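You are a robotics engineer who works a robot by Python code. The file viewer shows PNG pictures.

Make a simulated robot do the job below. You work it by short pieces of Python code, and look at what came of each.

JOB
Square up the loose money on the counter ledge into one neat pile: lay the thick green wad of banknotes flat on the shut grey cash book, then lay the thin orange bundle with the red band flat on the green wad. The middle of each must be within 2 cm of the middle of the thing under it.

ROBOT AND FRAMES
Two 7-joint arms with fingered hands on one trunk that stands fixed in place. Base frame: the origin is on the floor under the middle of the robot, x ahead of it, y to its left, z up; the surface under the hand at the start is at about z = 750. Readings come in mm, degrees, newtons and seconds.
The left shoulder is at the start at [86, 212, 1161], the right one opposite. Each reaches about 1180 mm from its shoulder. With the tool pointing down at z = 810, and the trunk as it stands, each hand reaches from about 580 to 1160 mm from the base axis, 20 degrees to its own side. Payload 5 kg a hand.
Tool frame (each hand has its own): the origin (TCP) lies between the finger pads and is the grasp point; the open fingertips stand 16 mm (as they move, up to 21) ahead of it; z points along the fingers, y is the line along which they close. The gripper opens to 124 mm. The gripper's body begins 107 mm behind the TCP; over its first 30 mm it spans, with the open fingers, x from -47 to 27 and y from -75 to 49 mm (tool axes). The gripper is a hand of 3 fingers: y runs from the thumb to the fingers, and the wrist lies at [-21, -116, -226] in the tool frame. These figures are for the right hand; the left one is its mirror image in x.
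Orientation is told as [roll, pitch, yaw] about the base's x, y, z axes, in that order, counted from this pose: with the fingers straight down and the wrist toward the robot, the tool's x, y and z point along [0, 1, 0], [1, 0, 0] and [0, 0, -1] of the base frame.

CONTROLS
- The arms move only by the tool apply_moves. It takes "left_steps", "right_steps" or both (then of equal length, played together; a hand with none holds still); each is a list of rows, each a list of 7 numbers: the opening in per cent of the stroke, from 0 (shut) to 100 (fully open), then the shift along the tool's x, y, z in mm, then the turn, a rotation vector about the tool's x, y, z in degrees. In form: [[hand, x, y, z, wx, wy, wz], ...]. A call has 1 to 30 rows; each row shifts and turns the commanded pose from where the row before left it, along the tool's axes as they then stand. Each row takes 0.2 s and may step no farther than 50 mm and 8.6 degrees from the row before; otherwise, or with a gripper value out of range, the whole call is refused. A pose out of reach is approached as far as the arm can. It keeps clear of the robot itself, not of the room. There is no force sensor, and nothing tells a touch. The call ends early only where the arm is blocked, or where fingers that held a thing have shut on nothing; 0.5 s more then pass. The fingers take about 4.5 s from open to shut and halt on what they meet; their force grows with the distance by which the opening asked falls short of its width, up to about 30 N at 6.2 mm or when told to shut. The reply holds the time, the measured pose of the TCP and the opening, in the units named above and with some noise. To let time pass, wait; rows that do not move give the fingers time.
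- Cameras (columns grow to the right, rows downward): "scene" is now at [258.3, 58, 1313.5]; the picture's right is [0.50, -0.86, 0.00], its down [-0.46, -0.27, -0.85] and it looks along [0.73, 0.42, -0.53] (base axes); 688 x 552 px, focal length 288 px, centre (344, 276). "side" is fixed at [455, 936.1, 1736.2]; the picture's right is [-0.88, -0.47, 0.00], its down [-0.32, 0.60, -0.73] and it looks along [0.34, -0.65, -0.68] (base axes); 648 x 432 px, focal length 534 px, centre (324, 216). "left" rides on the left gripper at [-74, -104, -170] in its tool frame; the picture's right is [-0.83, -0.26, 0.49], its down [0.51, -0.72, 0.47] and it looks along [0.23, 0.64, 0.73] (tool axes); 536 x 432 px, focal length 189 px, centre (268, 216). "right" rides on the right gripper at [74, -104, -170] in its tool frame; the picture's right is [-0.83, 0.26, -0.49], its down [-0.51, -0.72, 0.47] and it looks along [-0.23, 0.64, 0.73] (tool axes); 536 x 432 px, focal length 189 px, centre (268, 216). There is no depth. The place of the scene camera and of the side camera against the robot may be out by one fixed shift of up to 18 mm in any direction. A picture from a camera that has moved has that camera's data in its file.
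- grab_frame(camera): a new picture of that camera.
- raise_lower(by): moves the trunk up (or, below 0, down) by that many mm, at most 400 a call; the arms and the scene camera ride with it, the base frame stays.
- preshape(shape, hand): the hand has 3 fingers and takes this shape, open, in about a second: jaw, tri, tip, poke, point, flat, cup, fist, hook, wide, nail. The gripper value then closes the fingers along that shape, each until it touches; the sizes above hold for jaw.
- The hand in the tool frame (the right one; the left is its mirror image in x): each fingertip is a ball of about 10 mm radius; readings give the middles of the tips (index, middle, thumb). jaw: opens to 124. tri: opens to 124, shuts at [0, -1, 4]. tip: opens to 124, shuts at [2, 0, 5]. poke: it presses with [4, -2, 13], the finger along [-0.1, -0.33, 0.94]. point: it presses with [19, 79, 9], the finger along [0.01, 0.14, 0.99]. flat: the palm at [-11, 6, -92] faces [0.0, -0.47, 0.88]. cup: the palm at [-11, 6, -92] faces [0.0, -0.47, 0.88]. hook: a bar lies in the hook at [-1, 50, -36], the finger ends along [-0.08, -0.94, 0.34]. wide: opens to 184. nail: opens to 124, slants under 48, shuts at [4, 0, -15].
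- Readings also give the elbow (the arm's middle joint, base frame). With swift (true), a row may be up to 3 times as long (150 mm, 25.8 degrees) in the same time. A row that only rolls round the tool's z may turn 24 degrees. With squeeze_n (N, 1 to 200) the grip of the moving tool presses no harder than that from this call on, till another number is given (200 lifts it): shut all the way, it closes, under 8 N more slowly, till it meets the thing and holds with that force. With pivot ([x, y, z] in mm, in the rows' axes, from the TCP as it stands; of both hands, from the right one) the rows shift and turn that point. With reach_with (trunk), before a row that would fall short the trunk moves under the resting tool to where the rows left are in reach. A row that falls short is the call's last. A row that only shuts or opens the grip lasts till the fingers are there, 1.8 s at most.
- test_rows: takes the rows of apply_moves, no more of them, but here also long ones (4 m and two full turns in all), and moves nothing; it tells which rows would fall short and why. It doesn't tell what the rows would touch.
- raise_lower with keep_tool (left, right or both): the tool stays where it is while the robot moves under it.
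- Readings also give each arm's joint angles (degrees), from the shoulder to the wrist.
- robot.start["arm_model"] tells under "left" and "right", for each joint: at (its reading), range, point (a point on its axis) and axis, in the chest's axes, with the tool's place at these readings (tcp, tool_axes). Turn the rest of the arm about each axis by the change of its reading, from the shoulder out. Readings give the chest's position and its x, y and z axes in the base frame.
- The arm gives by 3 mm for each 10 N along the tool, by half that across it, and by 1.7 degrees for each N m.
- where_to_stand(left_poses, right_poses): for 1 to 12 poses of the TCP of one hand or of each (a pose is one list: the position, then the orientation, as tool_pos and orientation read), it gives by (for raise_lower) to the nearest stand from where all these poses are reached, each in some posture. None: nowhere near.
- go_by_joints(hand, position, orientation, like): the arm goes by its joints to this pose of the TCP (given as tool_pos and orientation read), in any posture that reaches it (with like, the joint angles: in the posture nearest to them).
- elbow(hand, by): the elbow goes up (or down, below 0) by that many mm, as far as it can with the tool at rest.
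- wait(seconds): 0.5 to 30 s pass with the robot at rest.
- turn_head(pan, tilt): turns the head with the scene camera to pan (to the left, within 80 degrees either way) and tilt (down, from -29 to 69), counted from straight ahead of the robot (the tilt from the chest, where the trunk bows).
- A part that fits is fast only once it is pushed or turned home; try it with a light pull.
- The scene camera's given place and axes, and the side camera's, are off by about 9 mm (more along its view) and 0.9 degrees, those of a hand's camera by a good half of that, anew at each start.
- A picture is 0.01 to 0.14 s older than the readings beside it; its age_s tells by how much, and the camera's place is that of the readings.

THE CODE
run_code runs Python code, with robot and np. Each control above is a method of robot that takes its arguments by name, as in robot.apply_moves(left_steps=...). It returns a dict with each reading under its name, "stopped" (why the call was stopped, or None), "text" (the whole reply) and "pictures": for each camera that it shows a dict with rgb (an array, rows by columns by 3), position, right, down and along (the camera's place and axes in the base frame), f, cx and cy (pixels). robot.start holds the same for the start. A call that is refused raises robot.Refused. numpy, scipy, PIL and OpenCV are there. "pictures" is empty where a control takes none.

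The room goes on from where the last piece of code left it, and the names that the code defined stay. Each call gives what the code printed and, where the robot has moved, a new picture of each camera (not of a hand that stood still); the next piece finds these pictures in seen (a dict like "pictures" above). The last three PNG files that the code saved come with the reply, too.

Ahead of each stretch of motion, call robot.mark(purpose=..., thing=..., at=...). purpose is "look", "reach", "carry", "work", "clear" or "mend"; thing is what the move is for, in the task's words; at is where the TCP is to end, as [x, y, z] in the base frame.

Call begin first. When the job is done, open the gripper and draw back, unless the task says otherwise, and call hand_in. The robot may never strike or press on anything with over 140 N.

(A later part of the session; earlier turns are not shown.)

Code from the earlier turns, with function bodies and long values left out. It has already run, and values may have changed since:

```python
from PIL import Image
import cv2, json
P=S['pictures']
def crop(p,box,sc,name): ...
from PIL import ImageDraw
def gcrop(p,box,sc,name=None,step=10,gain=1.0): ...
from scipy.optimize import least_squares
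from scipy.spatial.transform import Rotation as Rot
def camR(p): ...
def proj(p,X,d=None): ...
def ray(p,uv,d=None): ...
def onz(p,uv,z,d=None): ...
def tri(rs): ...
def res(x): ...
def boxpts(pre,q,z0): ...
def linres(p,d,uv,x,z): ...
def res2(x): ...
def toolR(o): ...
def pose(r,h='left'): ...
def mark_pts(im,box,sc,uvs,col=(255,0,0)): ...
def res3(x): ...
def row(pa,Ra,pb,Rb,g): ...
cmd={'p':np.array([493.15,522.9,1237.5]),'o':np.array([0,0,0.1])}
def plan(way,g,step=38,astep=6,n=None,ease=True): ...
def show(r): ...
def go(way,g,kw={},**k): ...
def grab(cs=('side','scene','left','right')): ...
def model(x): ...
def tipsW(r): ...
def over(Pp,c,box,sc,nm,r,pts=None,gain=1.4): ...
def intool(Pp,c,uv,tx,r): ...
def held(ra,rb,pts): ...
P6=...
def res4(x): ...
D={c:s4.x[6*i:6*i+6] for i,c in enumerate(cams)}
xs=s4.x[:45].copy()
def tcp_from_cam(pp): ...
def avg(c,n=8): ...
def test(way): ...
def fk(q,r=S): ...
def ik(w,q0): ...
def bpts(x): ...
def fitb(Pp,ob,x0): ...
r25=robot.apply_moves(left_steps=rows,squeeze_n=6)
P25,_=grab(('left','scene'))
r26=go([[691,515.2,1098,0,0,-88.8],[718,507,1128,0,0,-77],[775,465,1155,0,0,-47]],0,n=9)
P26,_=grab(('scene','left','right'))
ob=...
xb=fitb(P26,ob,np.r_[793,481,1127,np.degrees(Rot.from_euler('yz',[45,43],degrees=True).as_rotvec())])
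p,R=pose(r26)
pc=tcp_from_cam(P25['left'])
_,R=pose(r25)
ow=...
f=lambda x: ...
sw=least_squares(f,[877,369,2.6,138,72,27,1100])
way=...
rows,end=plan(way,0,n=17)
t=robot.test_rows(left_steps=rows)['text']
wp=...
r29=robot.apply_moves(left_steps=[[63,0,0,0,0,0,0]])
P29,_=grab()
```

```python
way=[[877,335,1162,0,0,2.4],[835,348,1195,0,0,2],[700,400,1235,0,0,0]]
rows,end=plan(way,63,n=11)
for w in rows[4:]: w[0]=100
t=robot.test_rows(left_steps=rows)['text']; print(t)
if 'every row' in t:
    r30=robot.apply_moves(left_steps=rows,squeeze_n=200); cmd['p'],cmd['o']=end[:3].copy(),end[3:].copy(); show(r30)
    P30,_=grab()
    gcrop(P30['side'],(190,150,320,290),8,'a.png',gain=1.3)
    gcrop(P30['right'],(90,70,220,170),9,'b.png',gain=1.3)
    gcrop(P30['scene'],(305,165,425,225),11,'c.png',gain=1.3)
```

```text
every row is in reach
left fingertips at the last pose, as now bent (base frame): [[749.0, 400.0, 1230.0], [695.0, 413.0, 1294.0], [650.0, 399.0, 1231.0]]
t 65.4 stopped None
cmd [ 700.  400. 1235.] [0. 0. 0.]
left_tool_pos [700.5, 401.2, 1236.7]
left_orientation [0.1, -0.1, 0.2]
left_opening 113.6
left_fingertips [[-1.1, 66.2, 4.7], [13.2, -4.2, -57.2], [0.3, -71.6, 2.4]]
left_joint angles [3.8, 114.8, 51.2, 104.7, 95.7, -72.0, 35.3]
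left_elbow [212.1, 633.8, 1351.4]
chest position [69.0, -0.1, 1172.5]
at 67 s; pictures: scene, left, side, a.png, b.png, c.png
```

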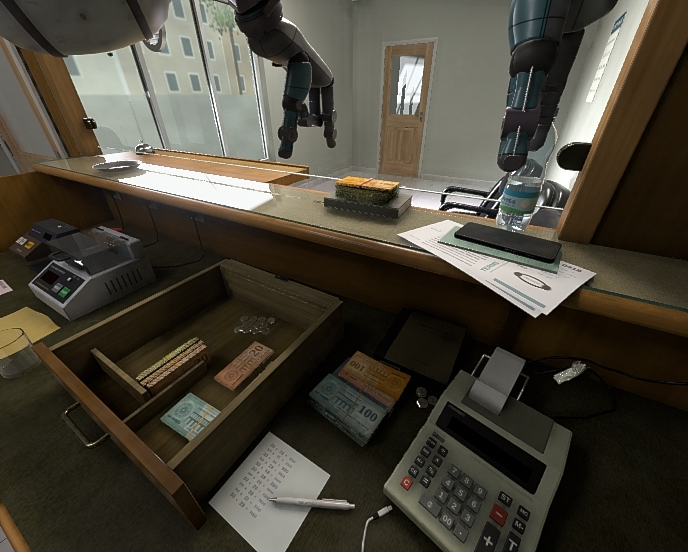

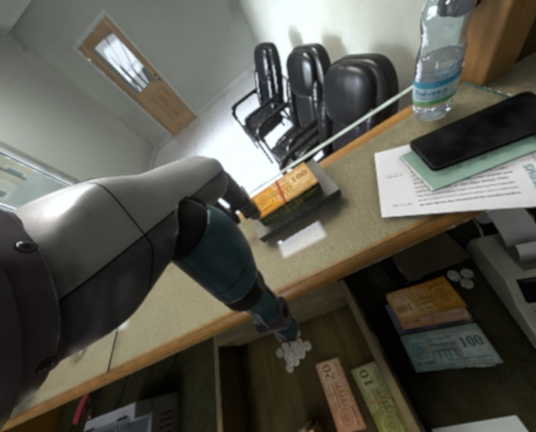

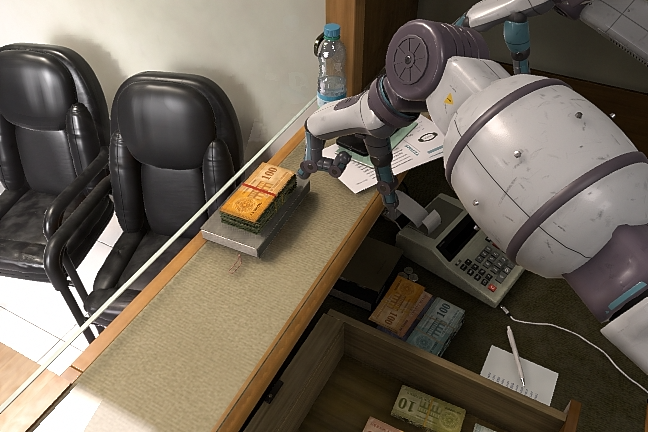

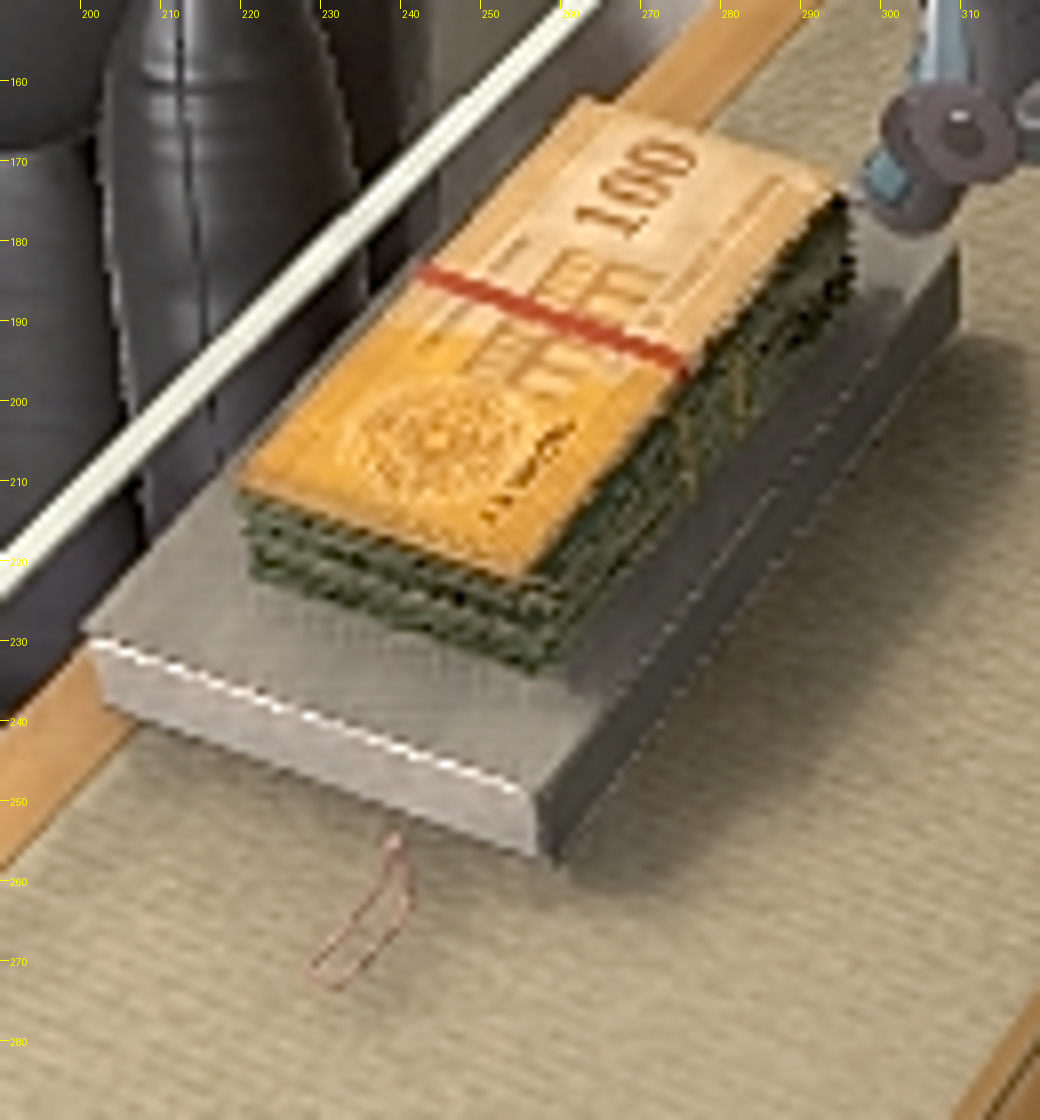

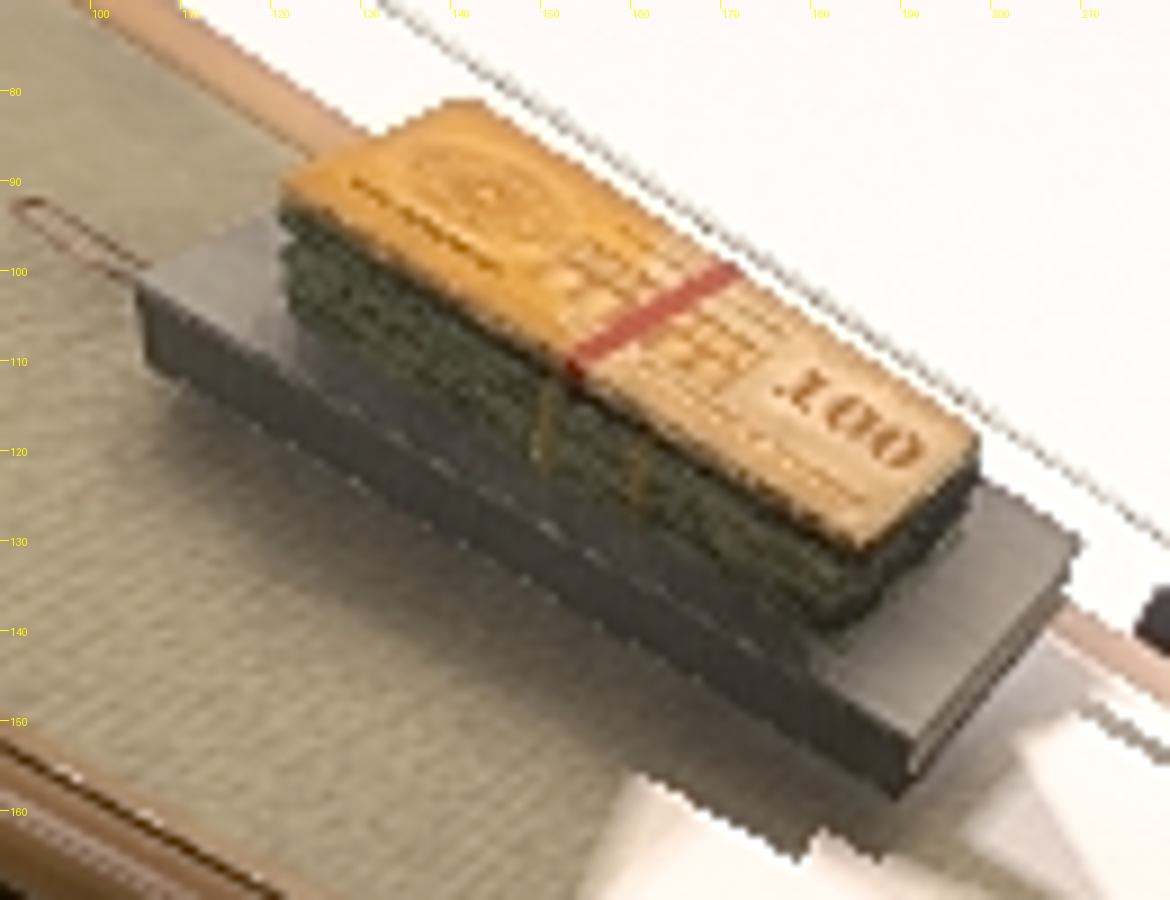

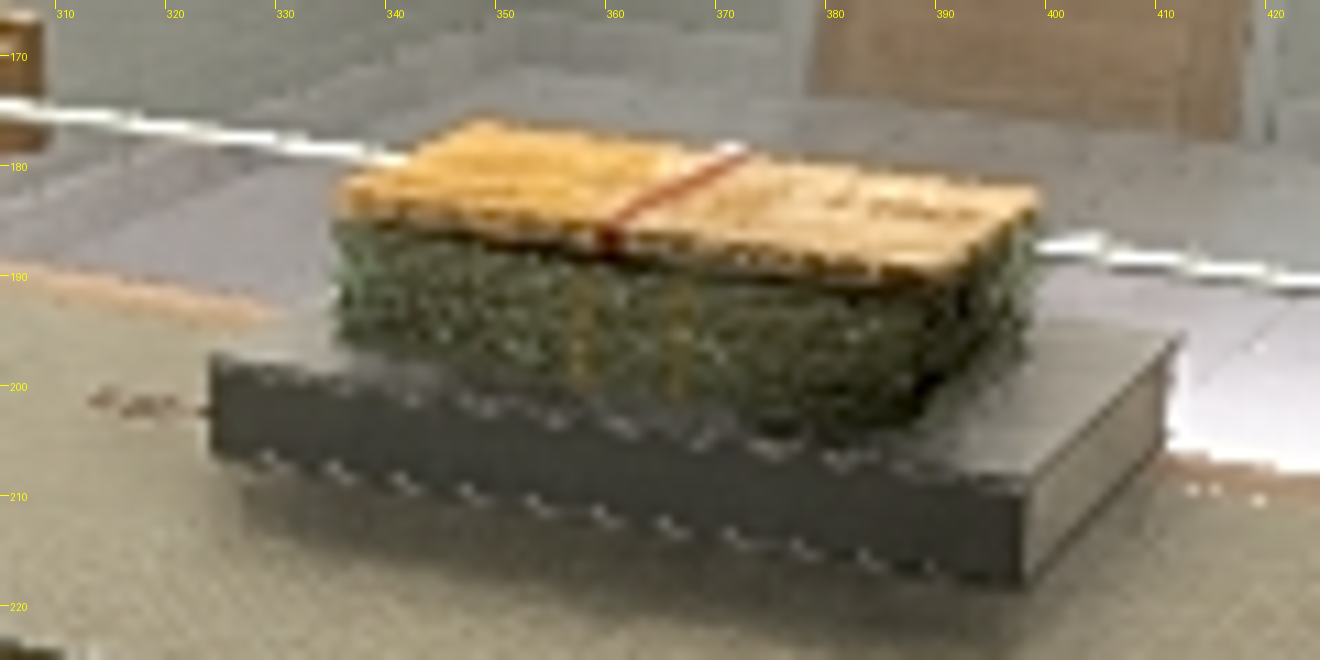

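```python
oo=[('side','oFL',(219.3,210)),('side','oFR',(262.7,161.8)),('side','oNR',(295,171.5)),('side','oNL',(255,221.7)),('right','oFL',(141.5,80)),('right','oFR',(199,118)),('right','oNR',(185.5,130.7)),('right','oNL',(121,90))]
f=lambda x: np.concatenate([proj(P30[c],boxpts('o',np.r_[x[:5],0],x[5])[n],D[c])-uv for c,n,uv in oo])
so=least_squares(f,[877,369,2.6,138,67,1133]); print('orange',so.x); print('wad',sw.x); print('book',xs[25:31])
def ortho(Pp,c,x0,x1,y0,y1,z,s=8):
    xs_,ys_=np.meshgrid(np.arange(x1,x0,-1/s),np.arange(y1,y0,-1/s),indexing='ij')
    uv=proj(Pp[c],np.stack([xs_,ys_,np.full_like(xs_,z)],-1),D[c]).astype(np.float32)-0.5
    im=Image.fromarray(cv2.remap(Pp[c]['rgb'],uv[...,0],uv[...,1],cv2.INTER_CUBIC)); d=ImageDraw.Draw(im)
    for x in range(x0,x1,10): d.text((0,(x1-x)*s-5),'-'+str(x),fill=(0,0,255))
    for y in range(y0,y1,10): d.text(((y1-y)*s-2,0),'|'+str(y),fill=(0,0,255))
    return im
def sbs(ims,nm):
    W=Image.new('RGB',(sum(i.width for i in ims),ims[0].height)); x=0
    for i in ims: W.paste(i,(x,0)); x+=i.width
    W.save(nm)
A30={'side':avg('side')[0]}
sbs([ortho(P,'side',800,890,445,535,1077),ortho(A30,'side',800,890,445,535,1077)],'a.png')
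sbs([ortho(P6,'left',800,890,445,535,1077),ortho(P25,'left',800,890,445,535,1077)],'b.png')
sbs([ortho(P,'right',800,890,445,535,1077),ortho(P30,'right',800,890,445,535,1077)],'c.png')
```

```text
orange [ 877.   370.8    2.3  140.3   67.1 1133.4]
wad [ 877.9  369.6    2.4  139.3   73.    25.5 1102.6]
book [883.6 369.9   2.5 191.2 110.5  23.4]
at 72 s; pictures: a.png, b.png, c.png
```

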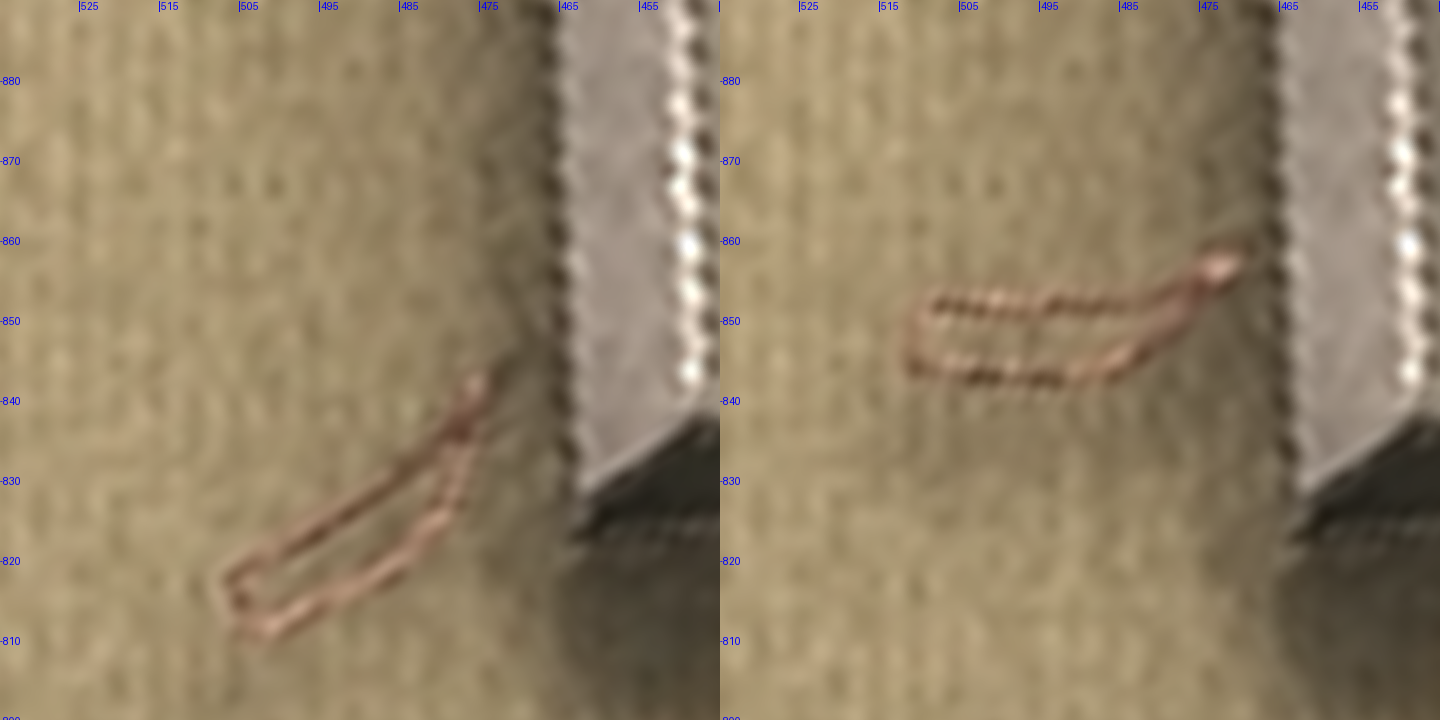

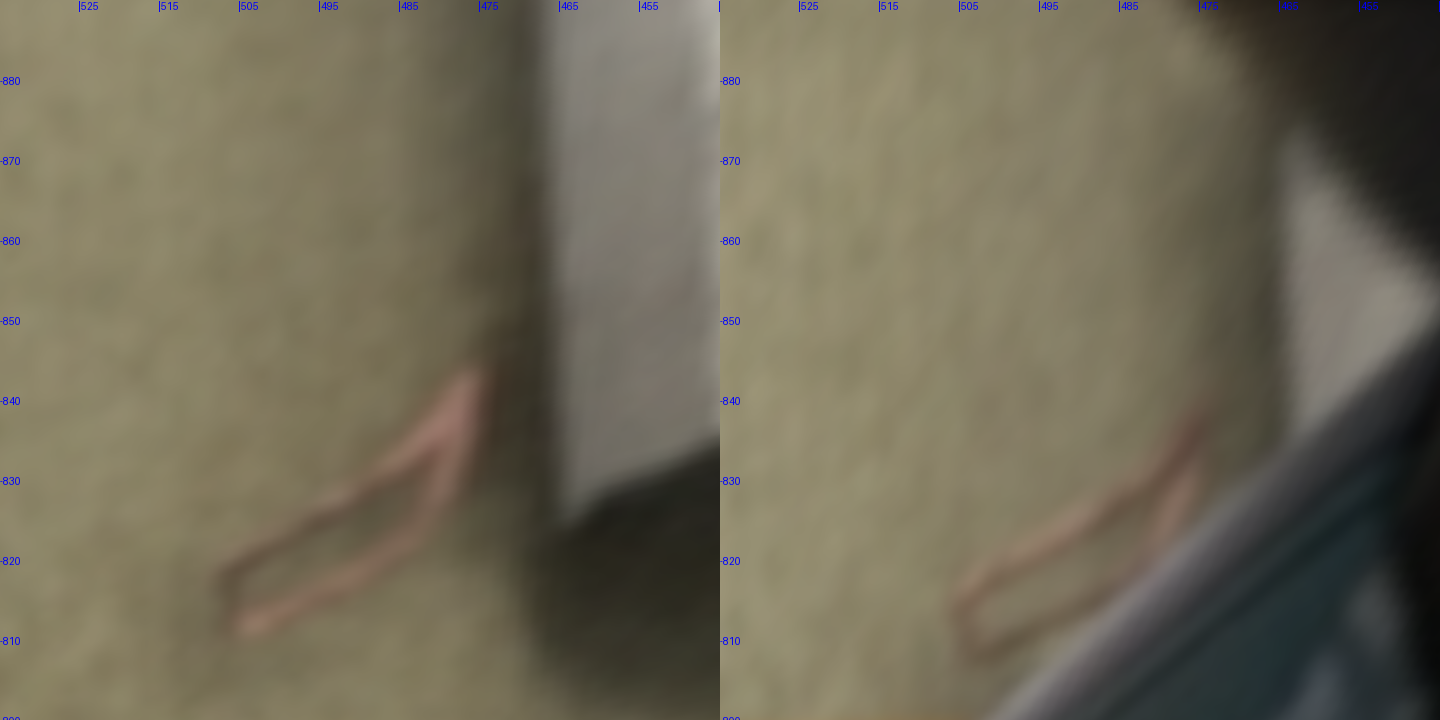

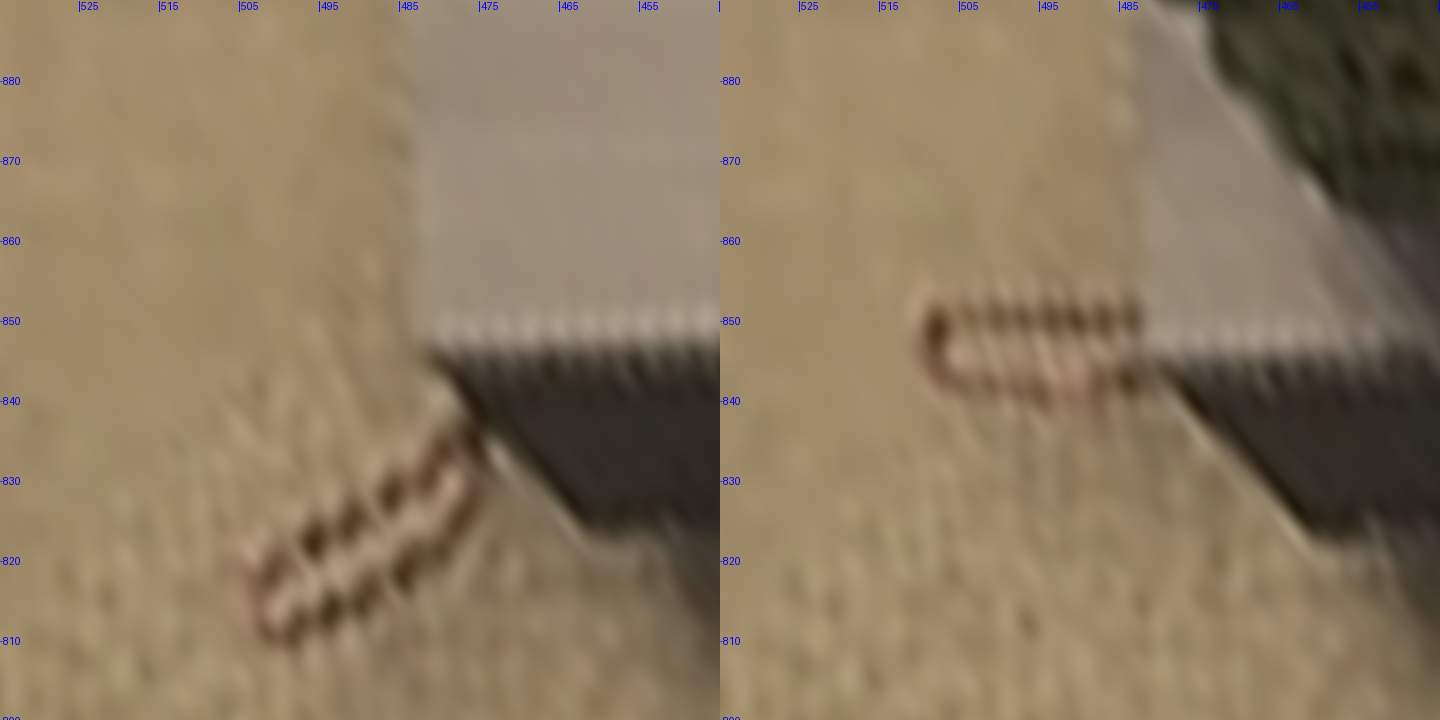

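```python
robot.mark(purpose='mend',thing='rubber band beside the cash book',at=[778,500,1091])
way=[[780,490,1135,0,1.7,0],[797,505.5,1103,0,2,0],[797.5,505.8,1089.7,0,2,0]]
rows,end=plan(way,100,n=11); t=robot.test_rows(left_steps=rows)['text']; print(t)
if 'every row' in t:
    r31=robot.apply_moves(left_steps=rows); cmd['p'],cmd['o']=end[:3].copy(),end[3:].copy(); show(r31)
    P31,_=grab(); print(tcp_from_cam(P31['left'])); print(tipsW(r31))
    sbs([ortho(P31,'left',800,890,445,535,1077),ortho(P31,'side',800,890,445,535,1077)],'a.png')
    gcrop(P31['scene'],(260,150,360,225),10,'b.png',gain=1.3)
```

```text
every row is in reach
left fingertips at the last pose, as now bent (base frame): [[864.0, 505.0, 1083.0], [796.0, 519.0, 1147.0], [726.0, 506.0, 1091.0]]
t 75.5 stopped None
cmd [ 797.5  505.8 1089.7] [0. 2. 0.]
left_tool_pos [799.0, 505.5, 1091.6]
left_orientation [-0.1, 1.8, 0.0]
left_opening 113.7
left_fingertips [[-1.1, 66.2, 4.7], [13.2, -4.2, -57.2], [0.3, -71.6, 2.4]]
left_joint angles [-11.5, 115.2, 46.8, 90.3, 95.5, -56.8, 22.0]
left_elbow [261.4, 629.4, 1307.0]
chest position [69.0, -0.2, 1172.0]
[ 798.9  507.1 1089.4]
[[ 865.   504.4 1084.8]
 [ 796.6  518.8 1148.9]
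 [ 727.4  505.8 1091.4]]
at 76 s; pictures: scene, left, side, a.png, b.png
```

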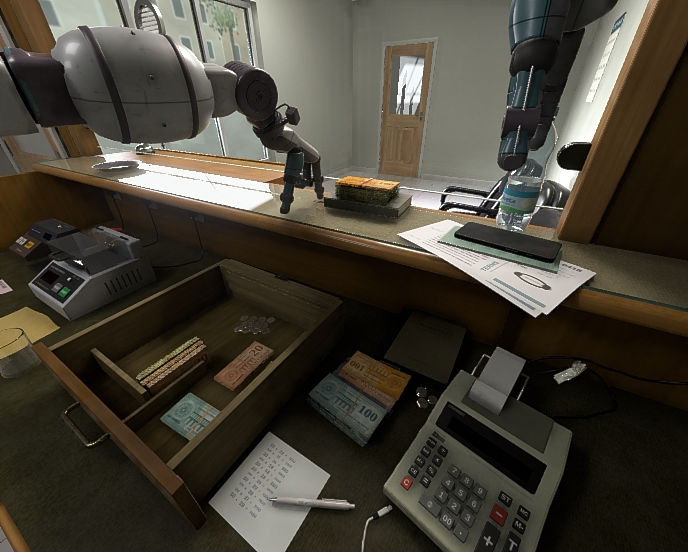

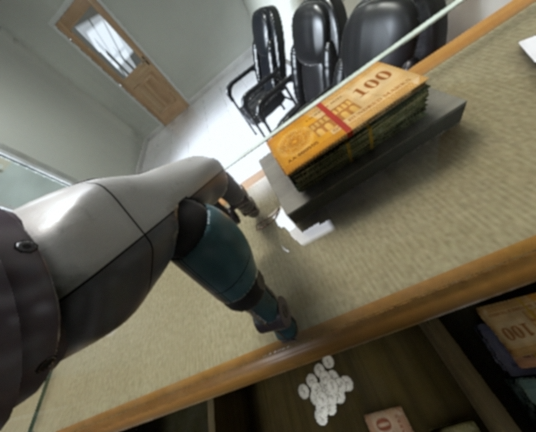

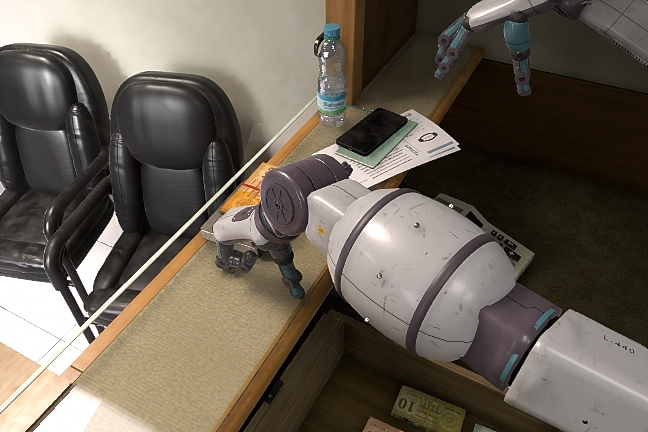

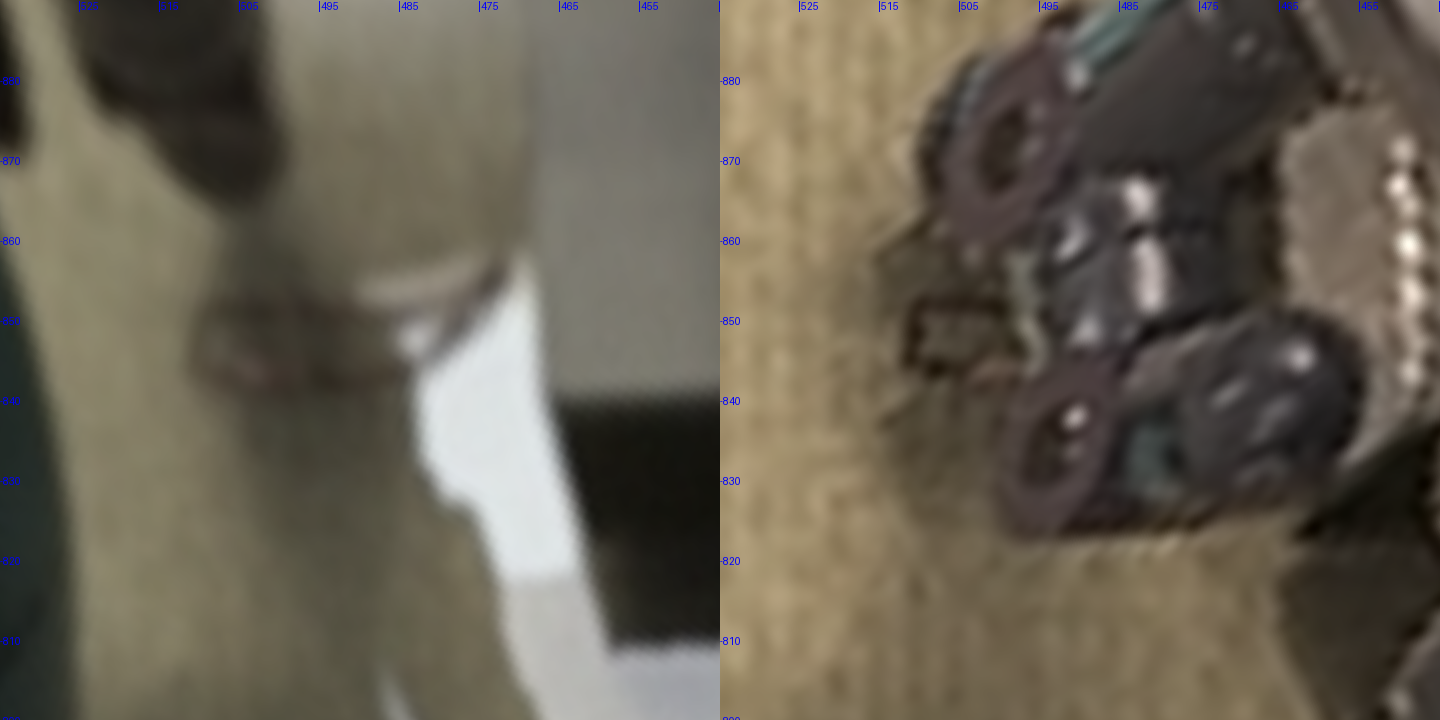

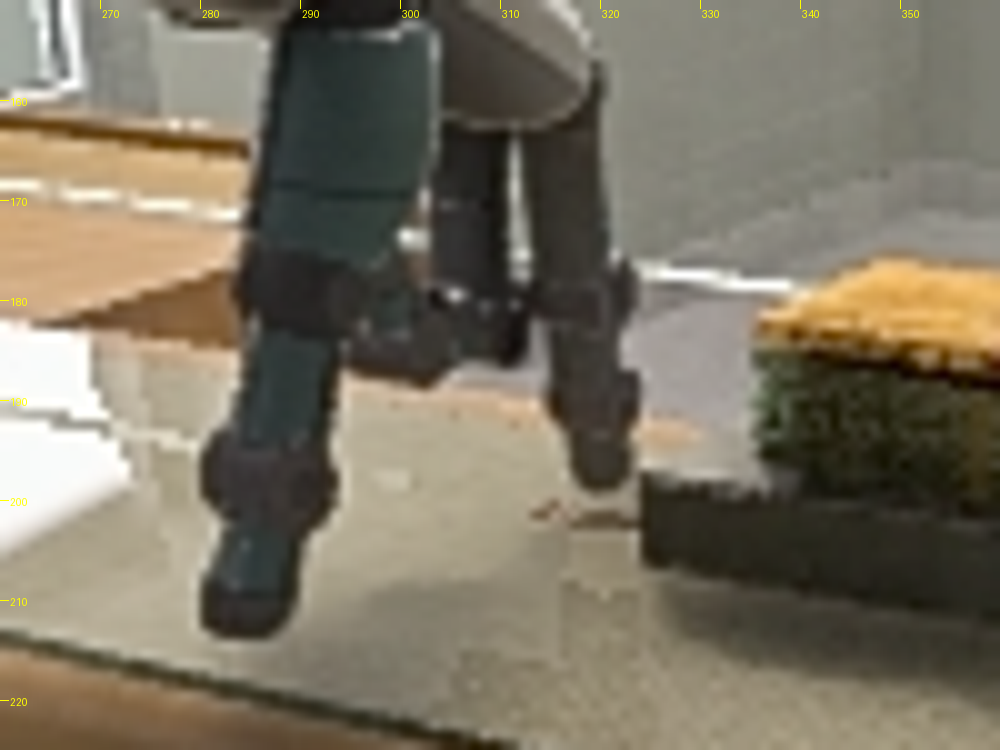

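```python
r32=go([[793,505.3,1088.3,0,2,0],[785,504,1088.3,0,2,0],[776.5,500.5,1088.3,0,2,0]],100,n=6)
P32,_=grab(); print(tcp_from_cam(P32['left'])); print(tipsW(r32))
sbs([ortho(P32,'left',800,890,445,535,1077),ortho(P32,'side',800,890,445,535,1077)],'a.png')
sbs([ortho(P,'right',800,890,445,535,1077),ortho(P32,'right',800,890,445,535,1077)],'c.png')
gcrop(P32['scene'],(260,150,360,225),10,'b.png',gain=1.3)
```

```text
t 77.3 stopped None
cmd [ 776.5  500.5 1088.3] [0. 2. 0.]
left_tool_pos [777.2, 502.1, 1089.7]
left_orientation [-0.1, 1.8, 0.1]
left_opening 112.5
left_fingertips [[-0.1, 70.9, 2.5], [13.2, -4.2, -57.2], [0.0, -72.9, 2.5]]
left_joint angles [-9.1, 112.8, 46.0, 94.2, 93.5, -58.0, 24.0]
left_elbow [242.4, 643.1, 1298.6]
chest position [69.0, 1.2, 1171.8]
[ 777.7  500.9 1089.7]
[[ 848.   502.1 1085. ]
 [ 774.8  515.4 1147. ]
 [ 704.3  502.  1089.5]]
at 79 s; pictures: scene, left, side, a.png, c.png, b.png
```

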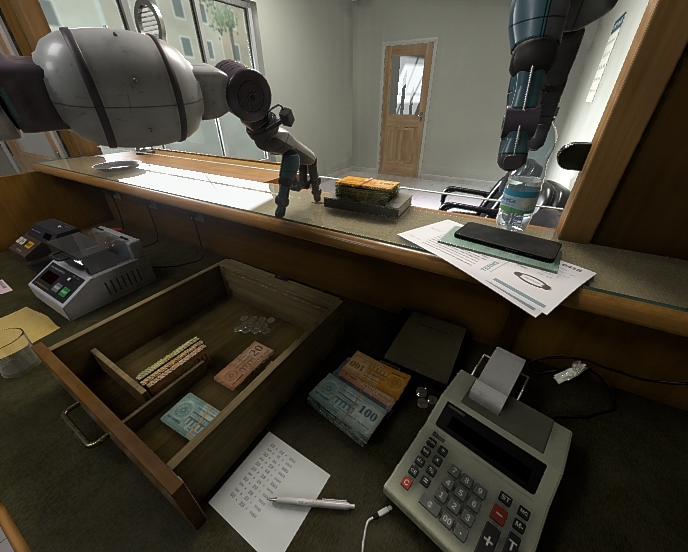

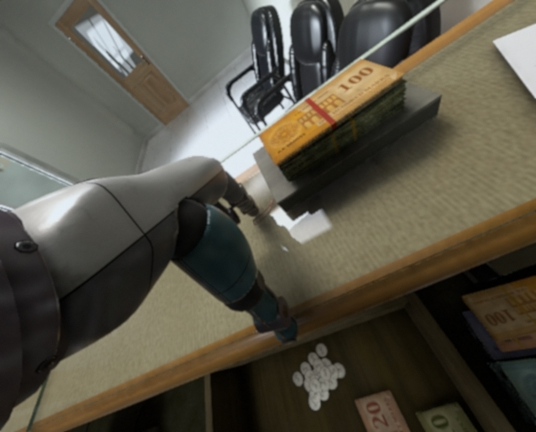

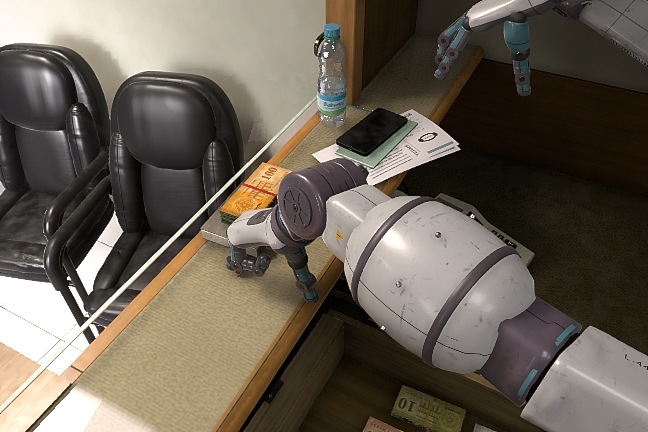

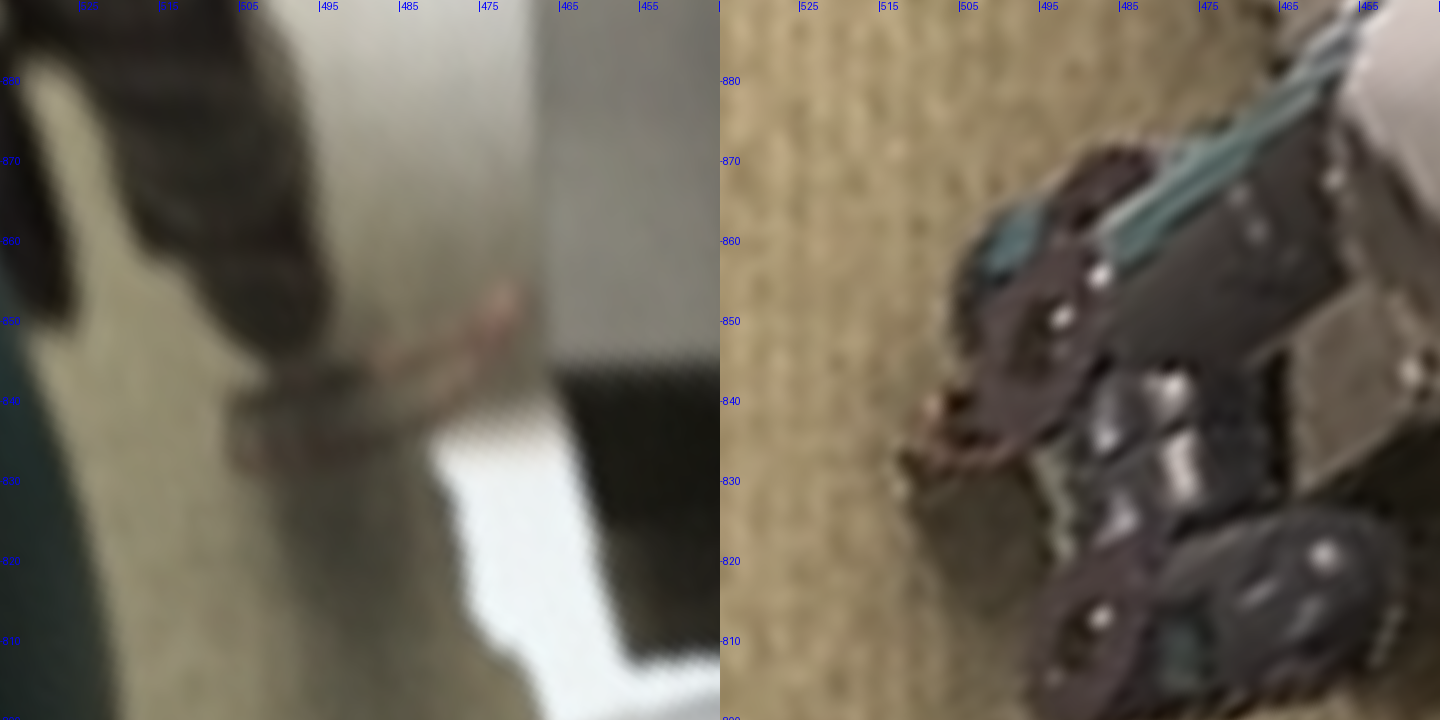

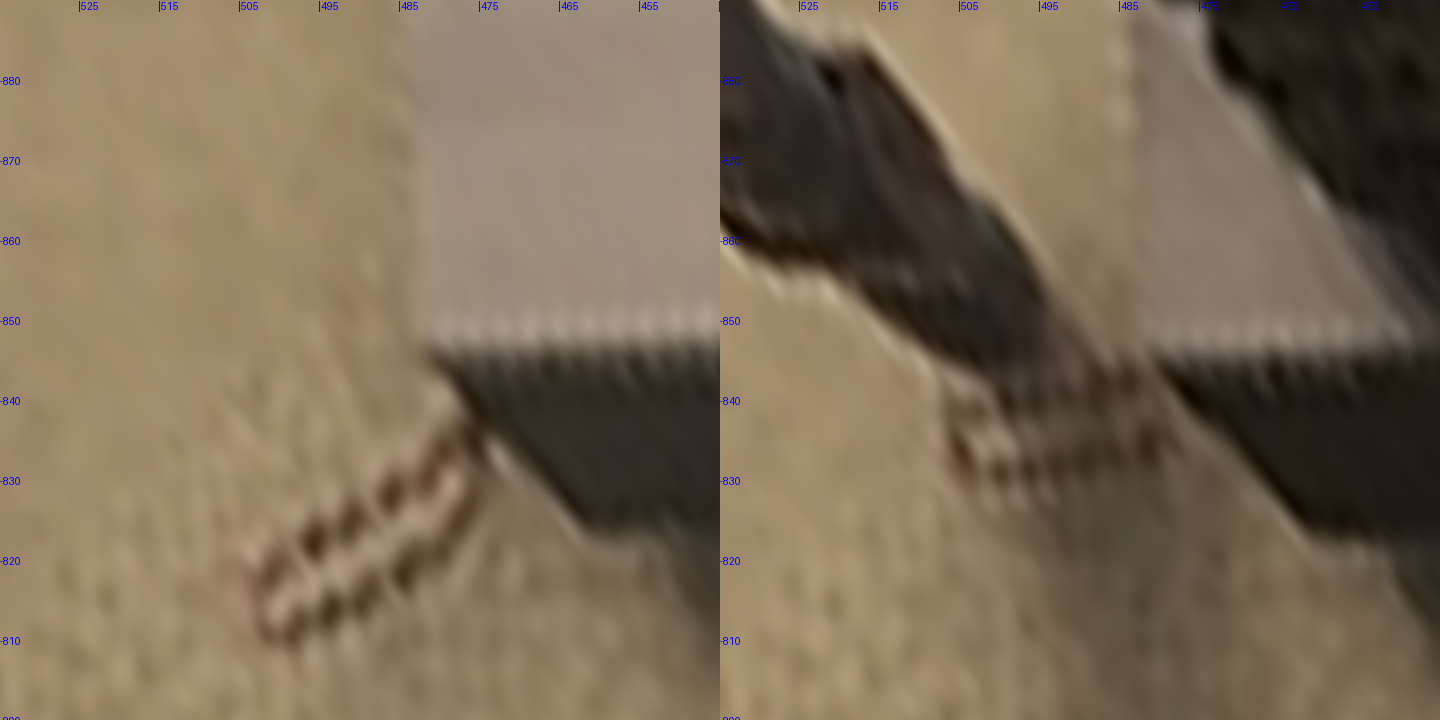

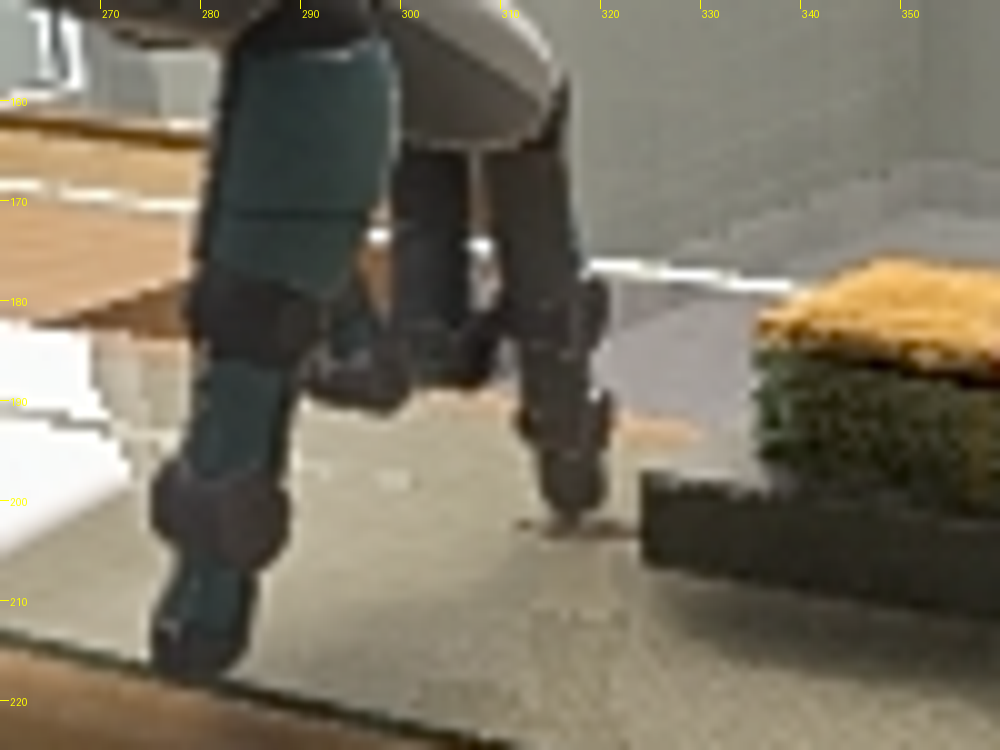

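```python
robot.mark(purpose='mend',thing='rubber band beside the cash book',at=[761,500,1090])
r33=go([[760.5,499,1088.3,0,2,0]],100,n=4)
robot.mark(purpose='clear',thing='rubber band beside the cash book',at=[630,500,1220])
r34=go([[760,499,1112,0,2,0],[725,499,1160,0,1,0],[630,500,1220,0,0,0]],100,n=10)
P34,_=grab()
sbs([ortho(P,'side',800,890,445,535,1077),ortho(P34,'side',800,890,445,535,1077)],'a.png')
sbs([ortho(P,'right',800,890,445,535,1077),ortho(P34,'right',800,890,445,535,1077)],'b.png')
sbs([gcrop(P30['side'],(190,150,320,290),6,gain=1.3),gcrop(P34['side'],(190,150,320,290),6,gain=1.3)],'c.png')
```

```text
t 81.2 stopped None
cmd [ 760.5  499.  1088.3] [0. 2. 0.]
left_tool_pos [759.8, 497.0, 1090.4]
left_orientation [-0.1, 1.8, 0.1]
left_opening 112.5
left_fingertips [[-0.1, 70.9, 2.5], [13.2, -4.2, -57.2], [0.0, -72.9, 2.5]]
left_joint angles [-7.3, 110.8, 45.5, 97.1, 92.1, -59.3, 25.3]
left_elbow [228.8, 650.9, 1294.1]
chest position [69.1, 1.0, 1171.8]
t 83.9 stopped None
cmd [ 630.  500. 1220.] [0. 0. 0.]
left_tool_pos [630.0, 497.7, 1218.1]
left_orientation [-0.1, -0.1, 0.0]
left_opening 112.5
left_fingertips [[-0.1, 70.9, 2.5], [13.2, -4.2, -57.2], [-0.3, -72.0, 2.1]]
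left_joint angles [11.2, 99.8, 50.4, 108.1, 92.4, -80.6, 26.1]
left_elbow [143.4, 677.7, 1255.1]
chest position [69.1, 1.0, 1171.8]
at 86 s; pictures: scene, left, side, a.png, b.png, c.png
```

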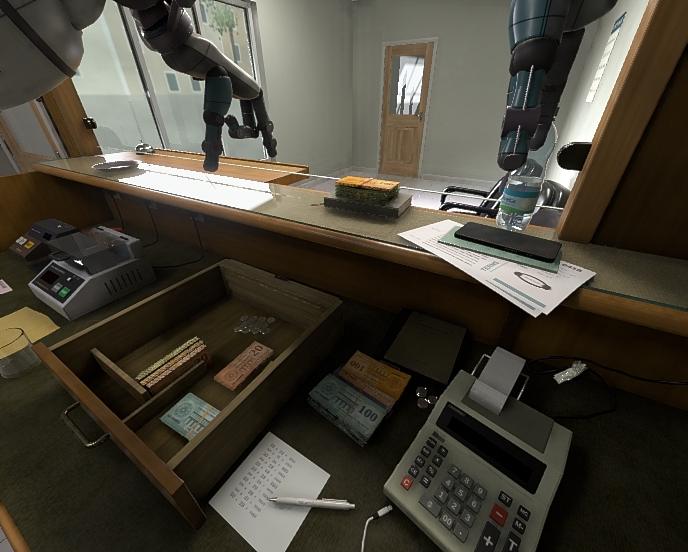

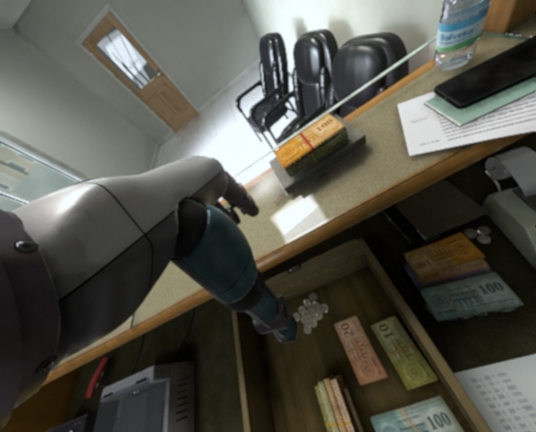

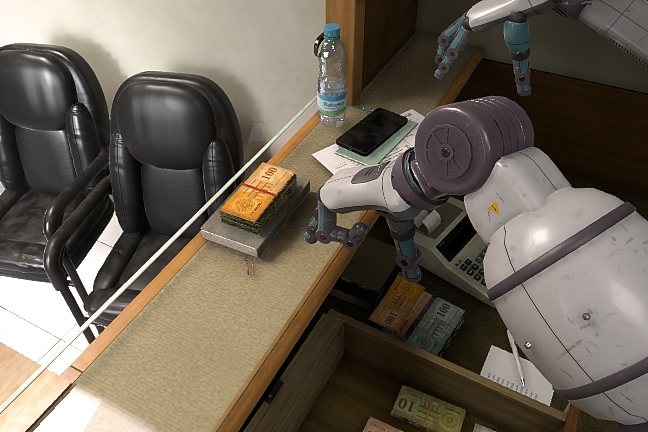

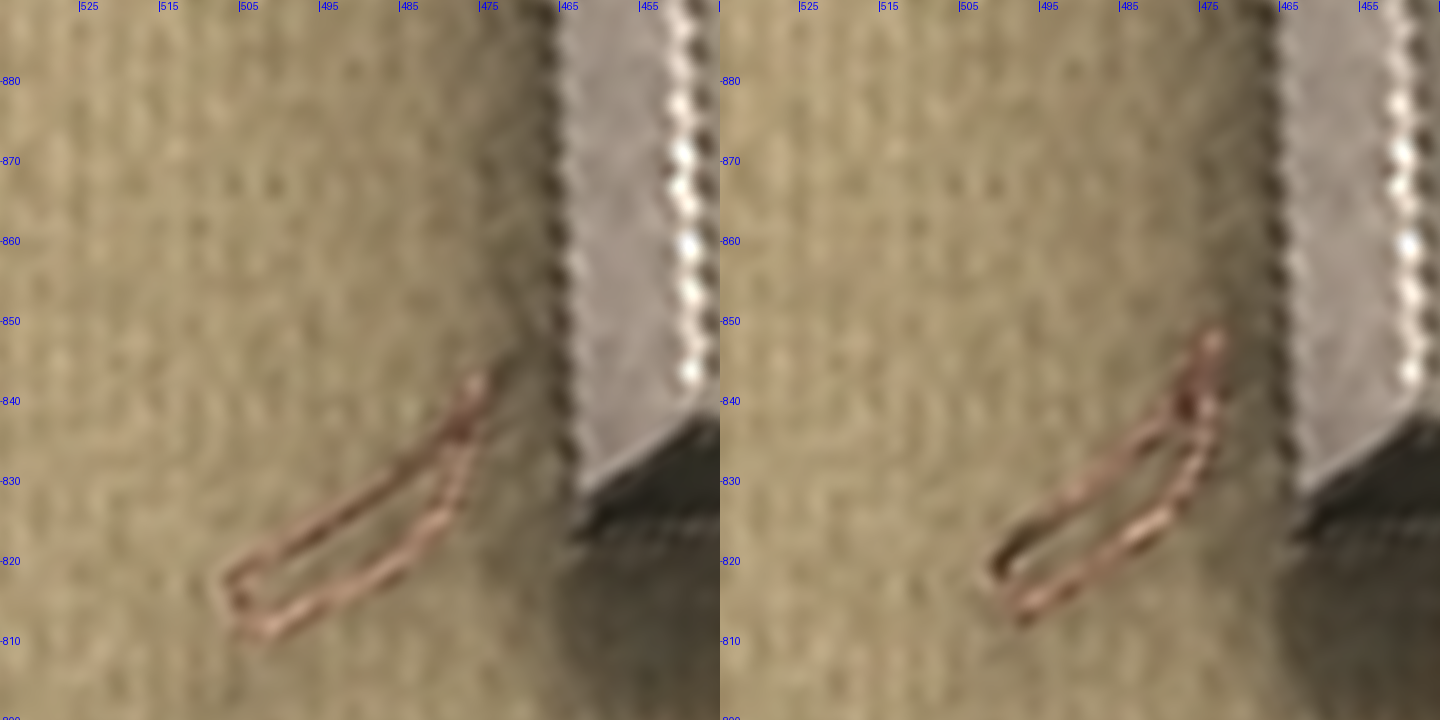

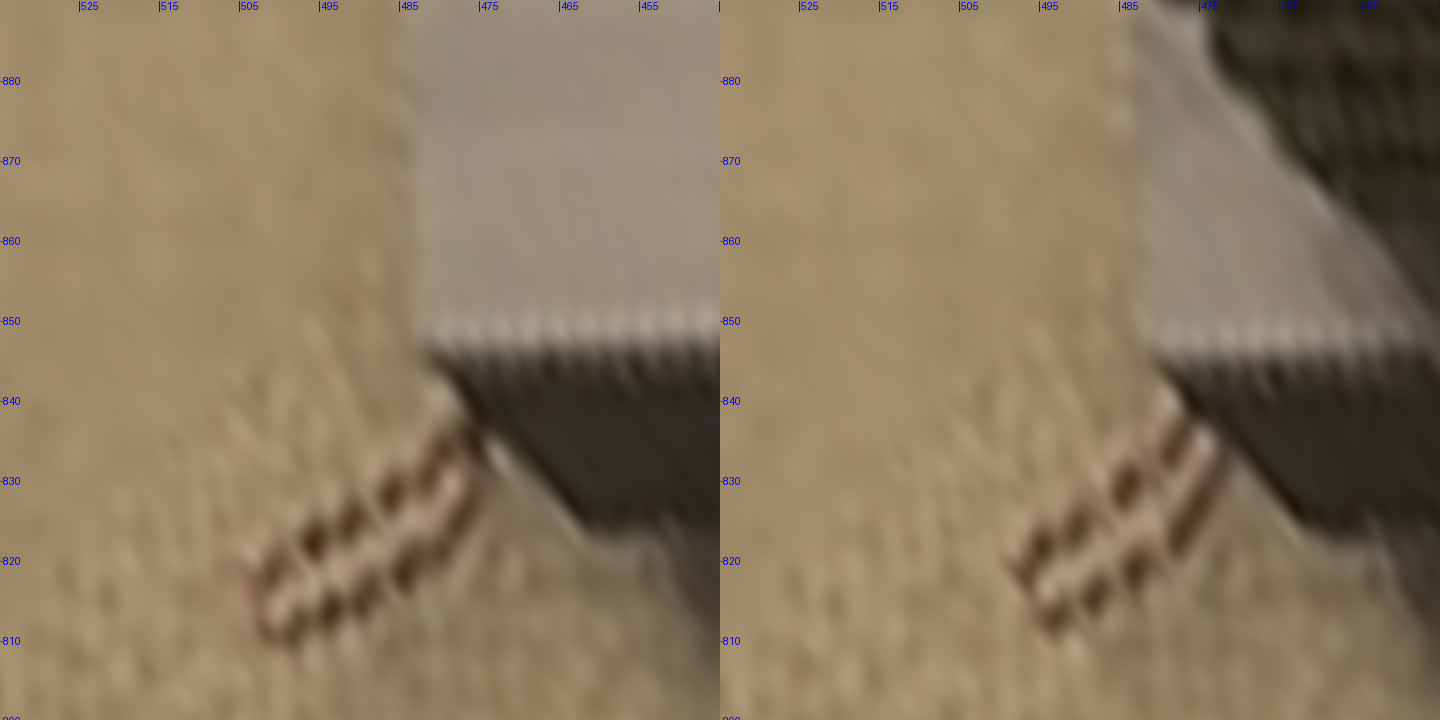

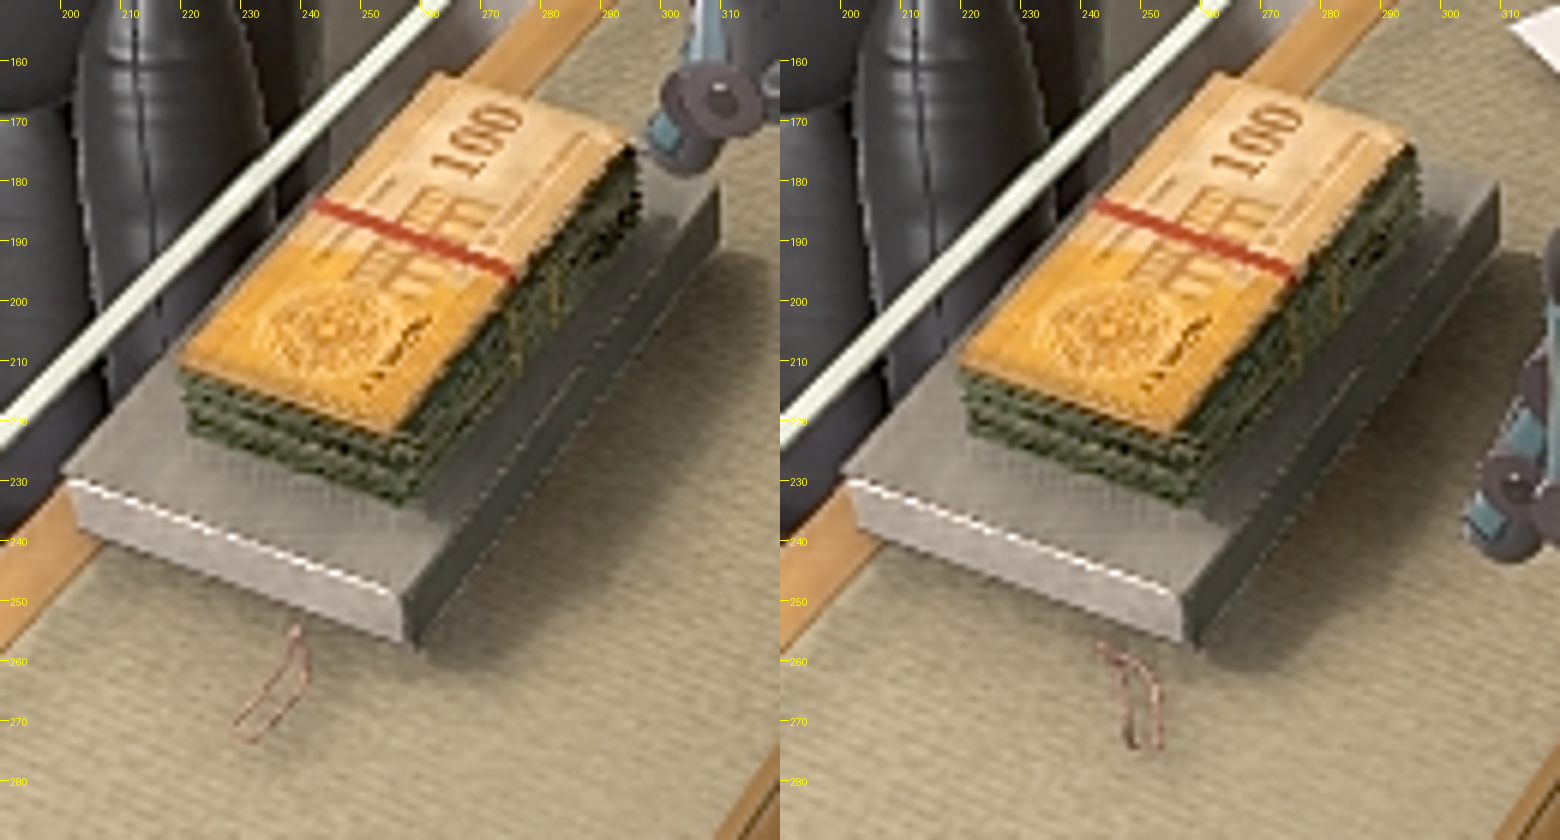

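```python
for c,nm in (('scene','a.png'),('side','b.png')):
    a=P[c]['rgb'].astype(float); b=P34[c]['rgb'].astype(float); b*=np.median((a+5)/(b+5))
    Image.fromarray(np.clip(np.abs(a-b)*3,0,255).astype(np.uint8)).resize((a.shape[1]*3//2,a.shape[0]*3//2)).save(nm)
```

```text
at 86 s; pictures: a.png, b.png
```

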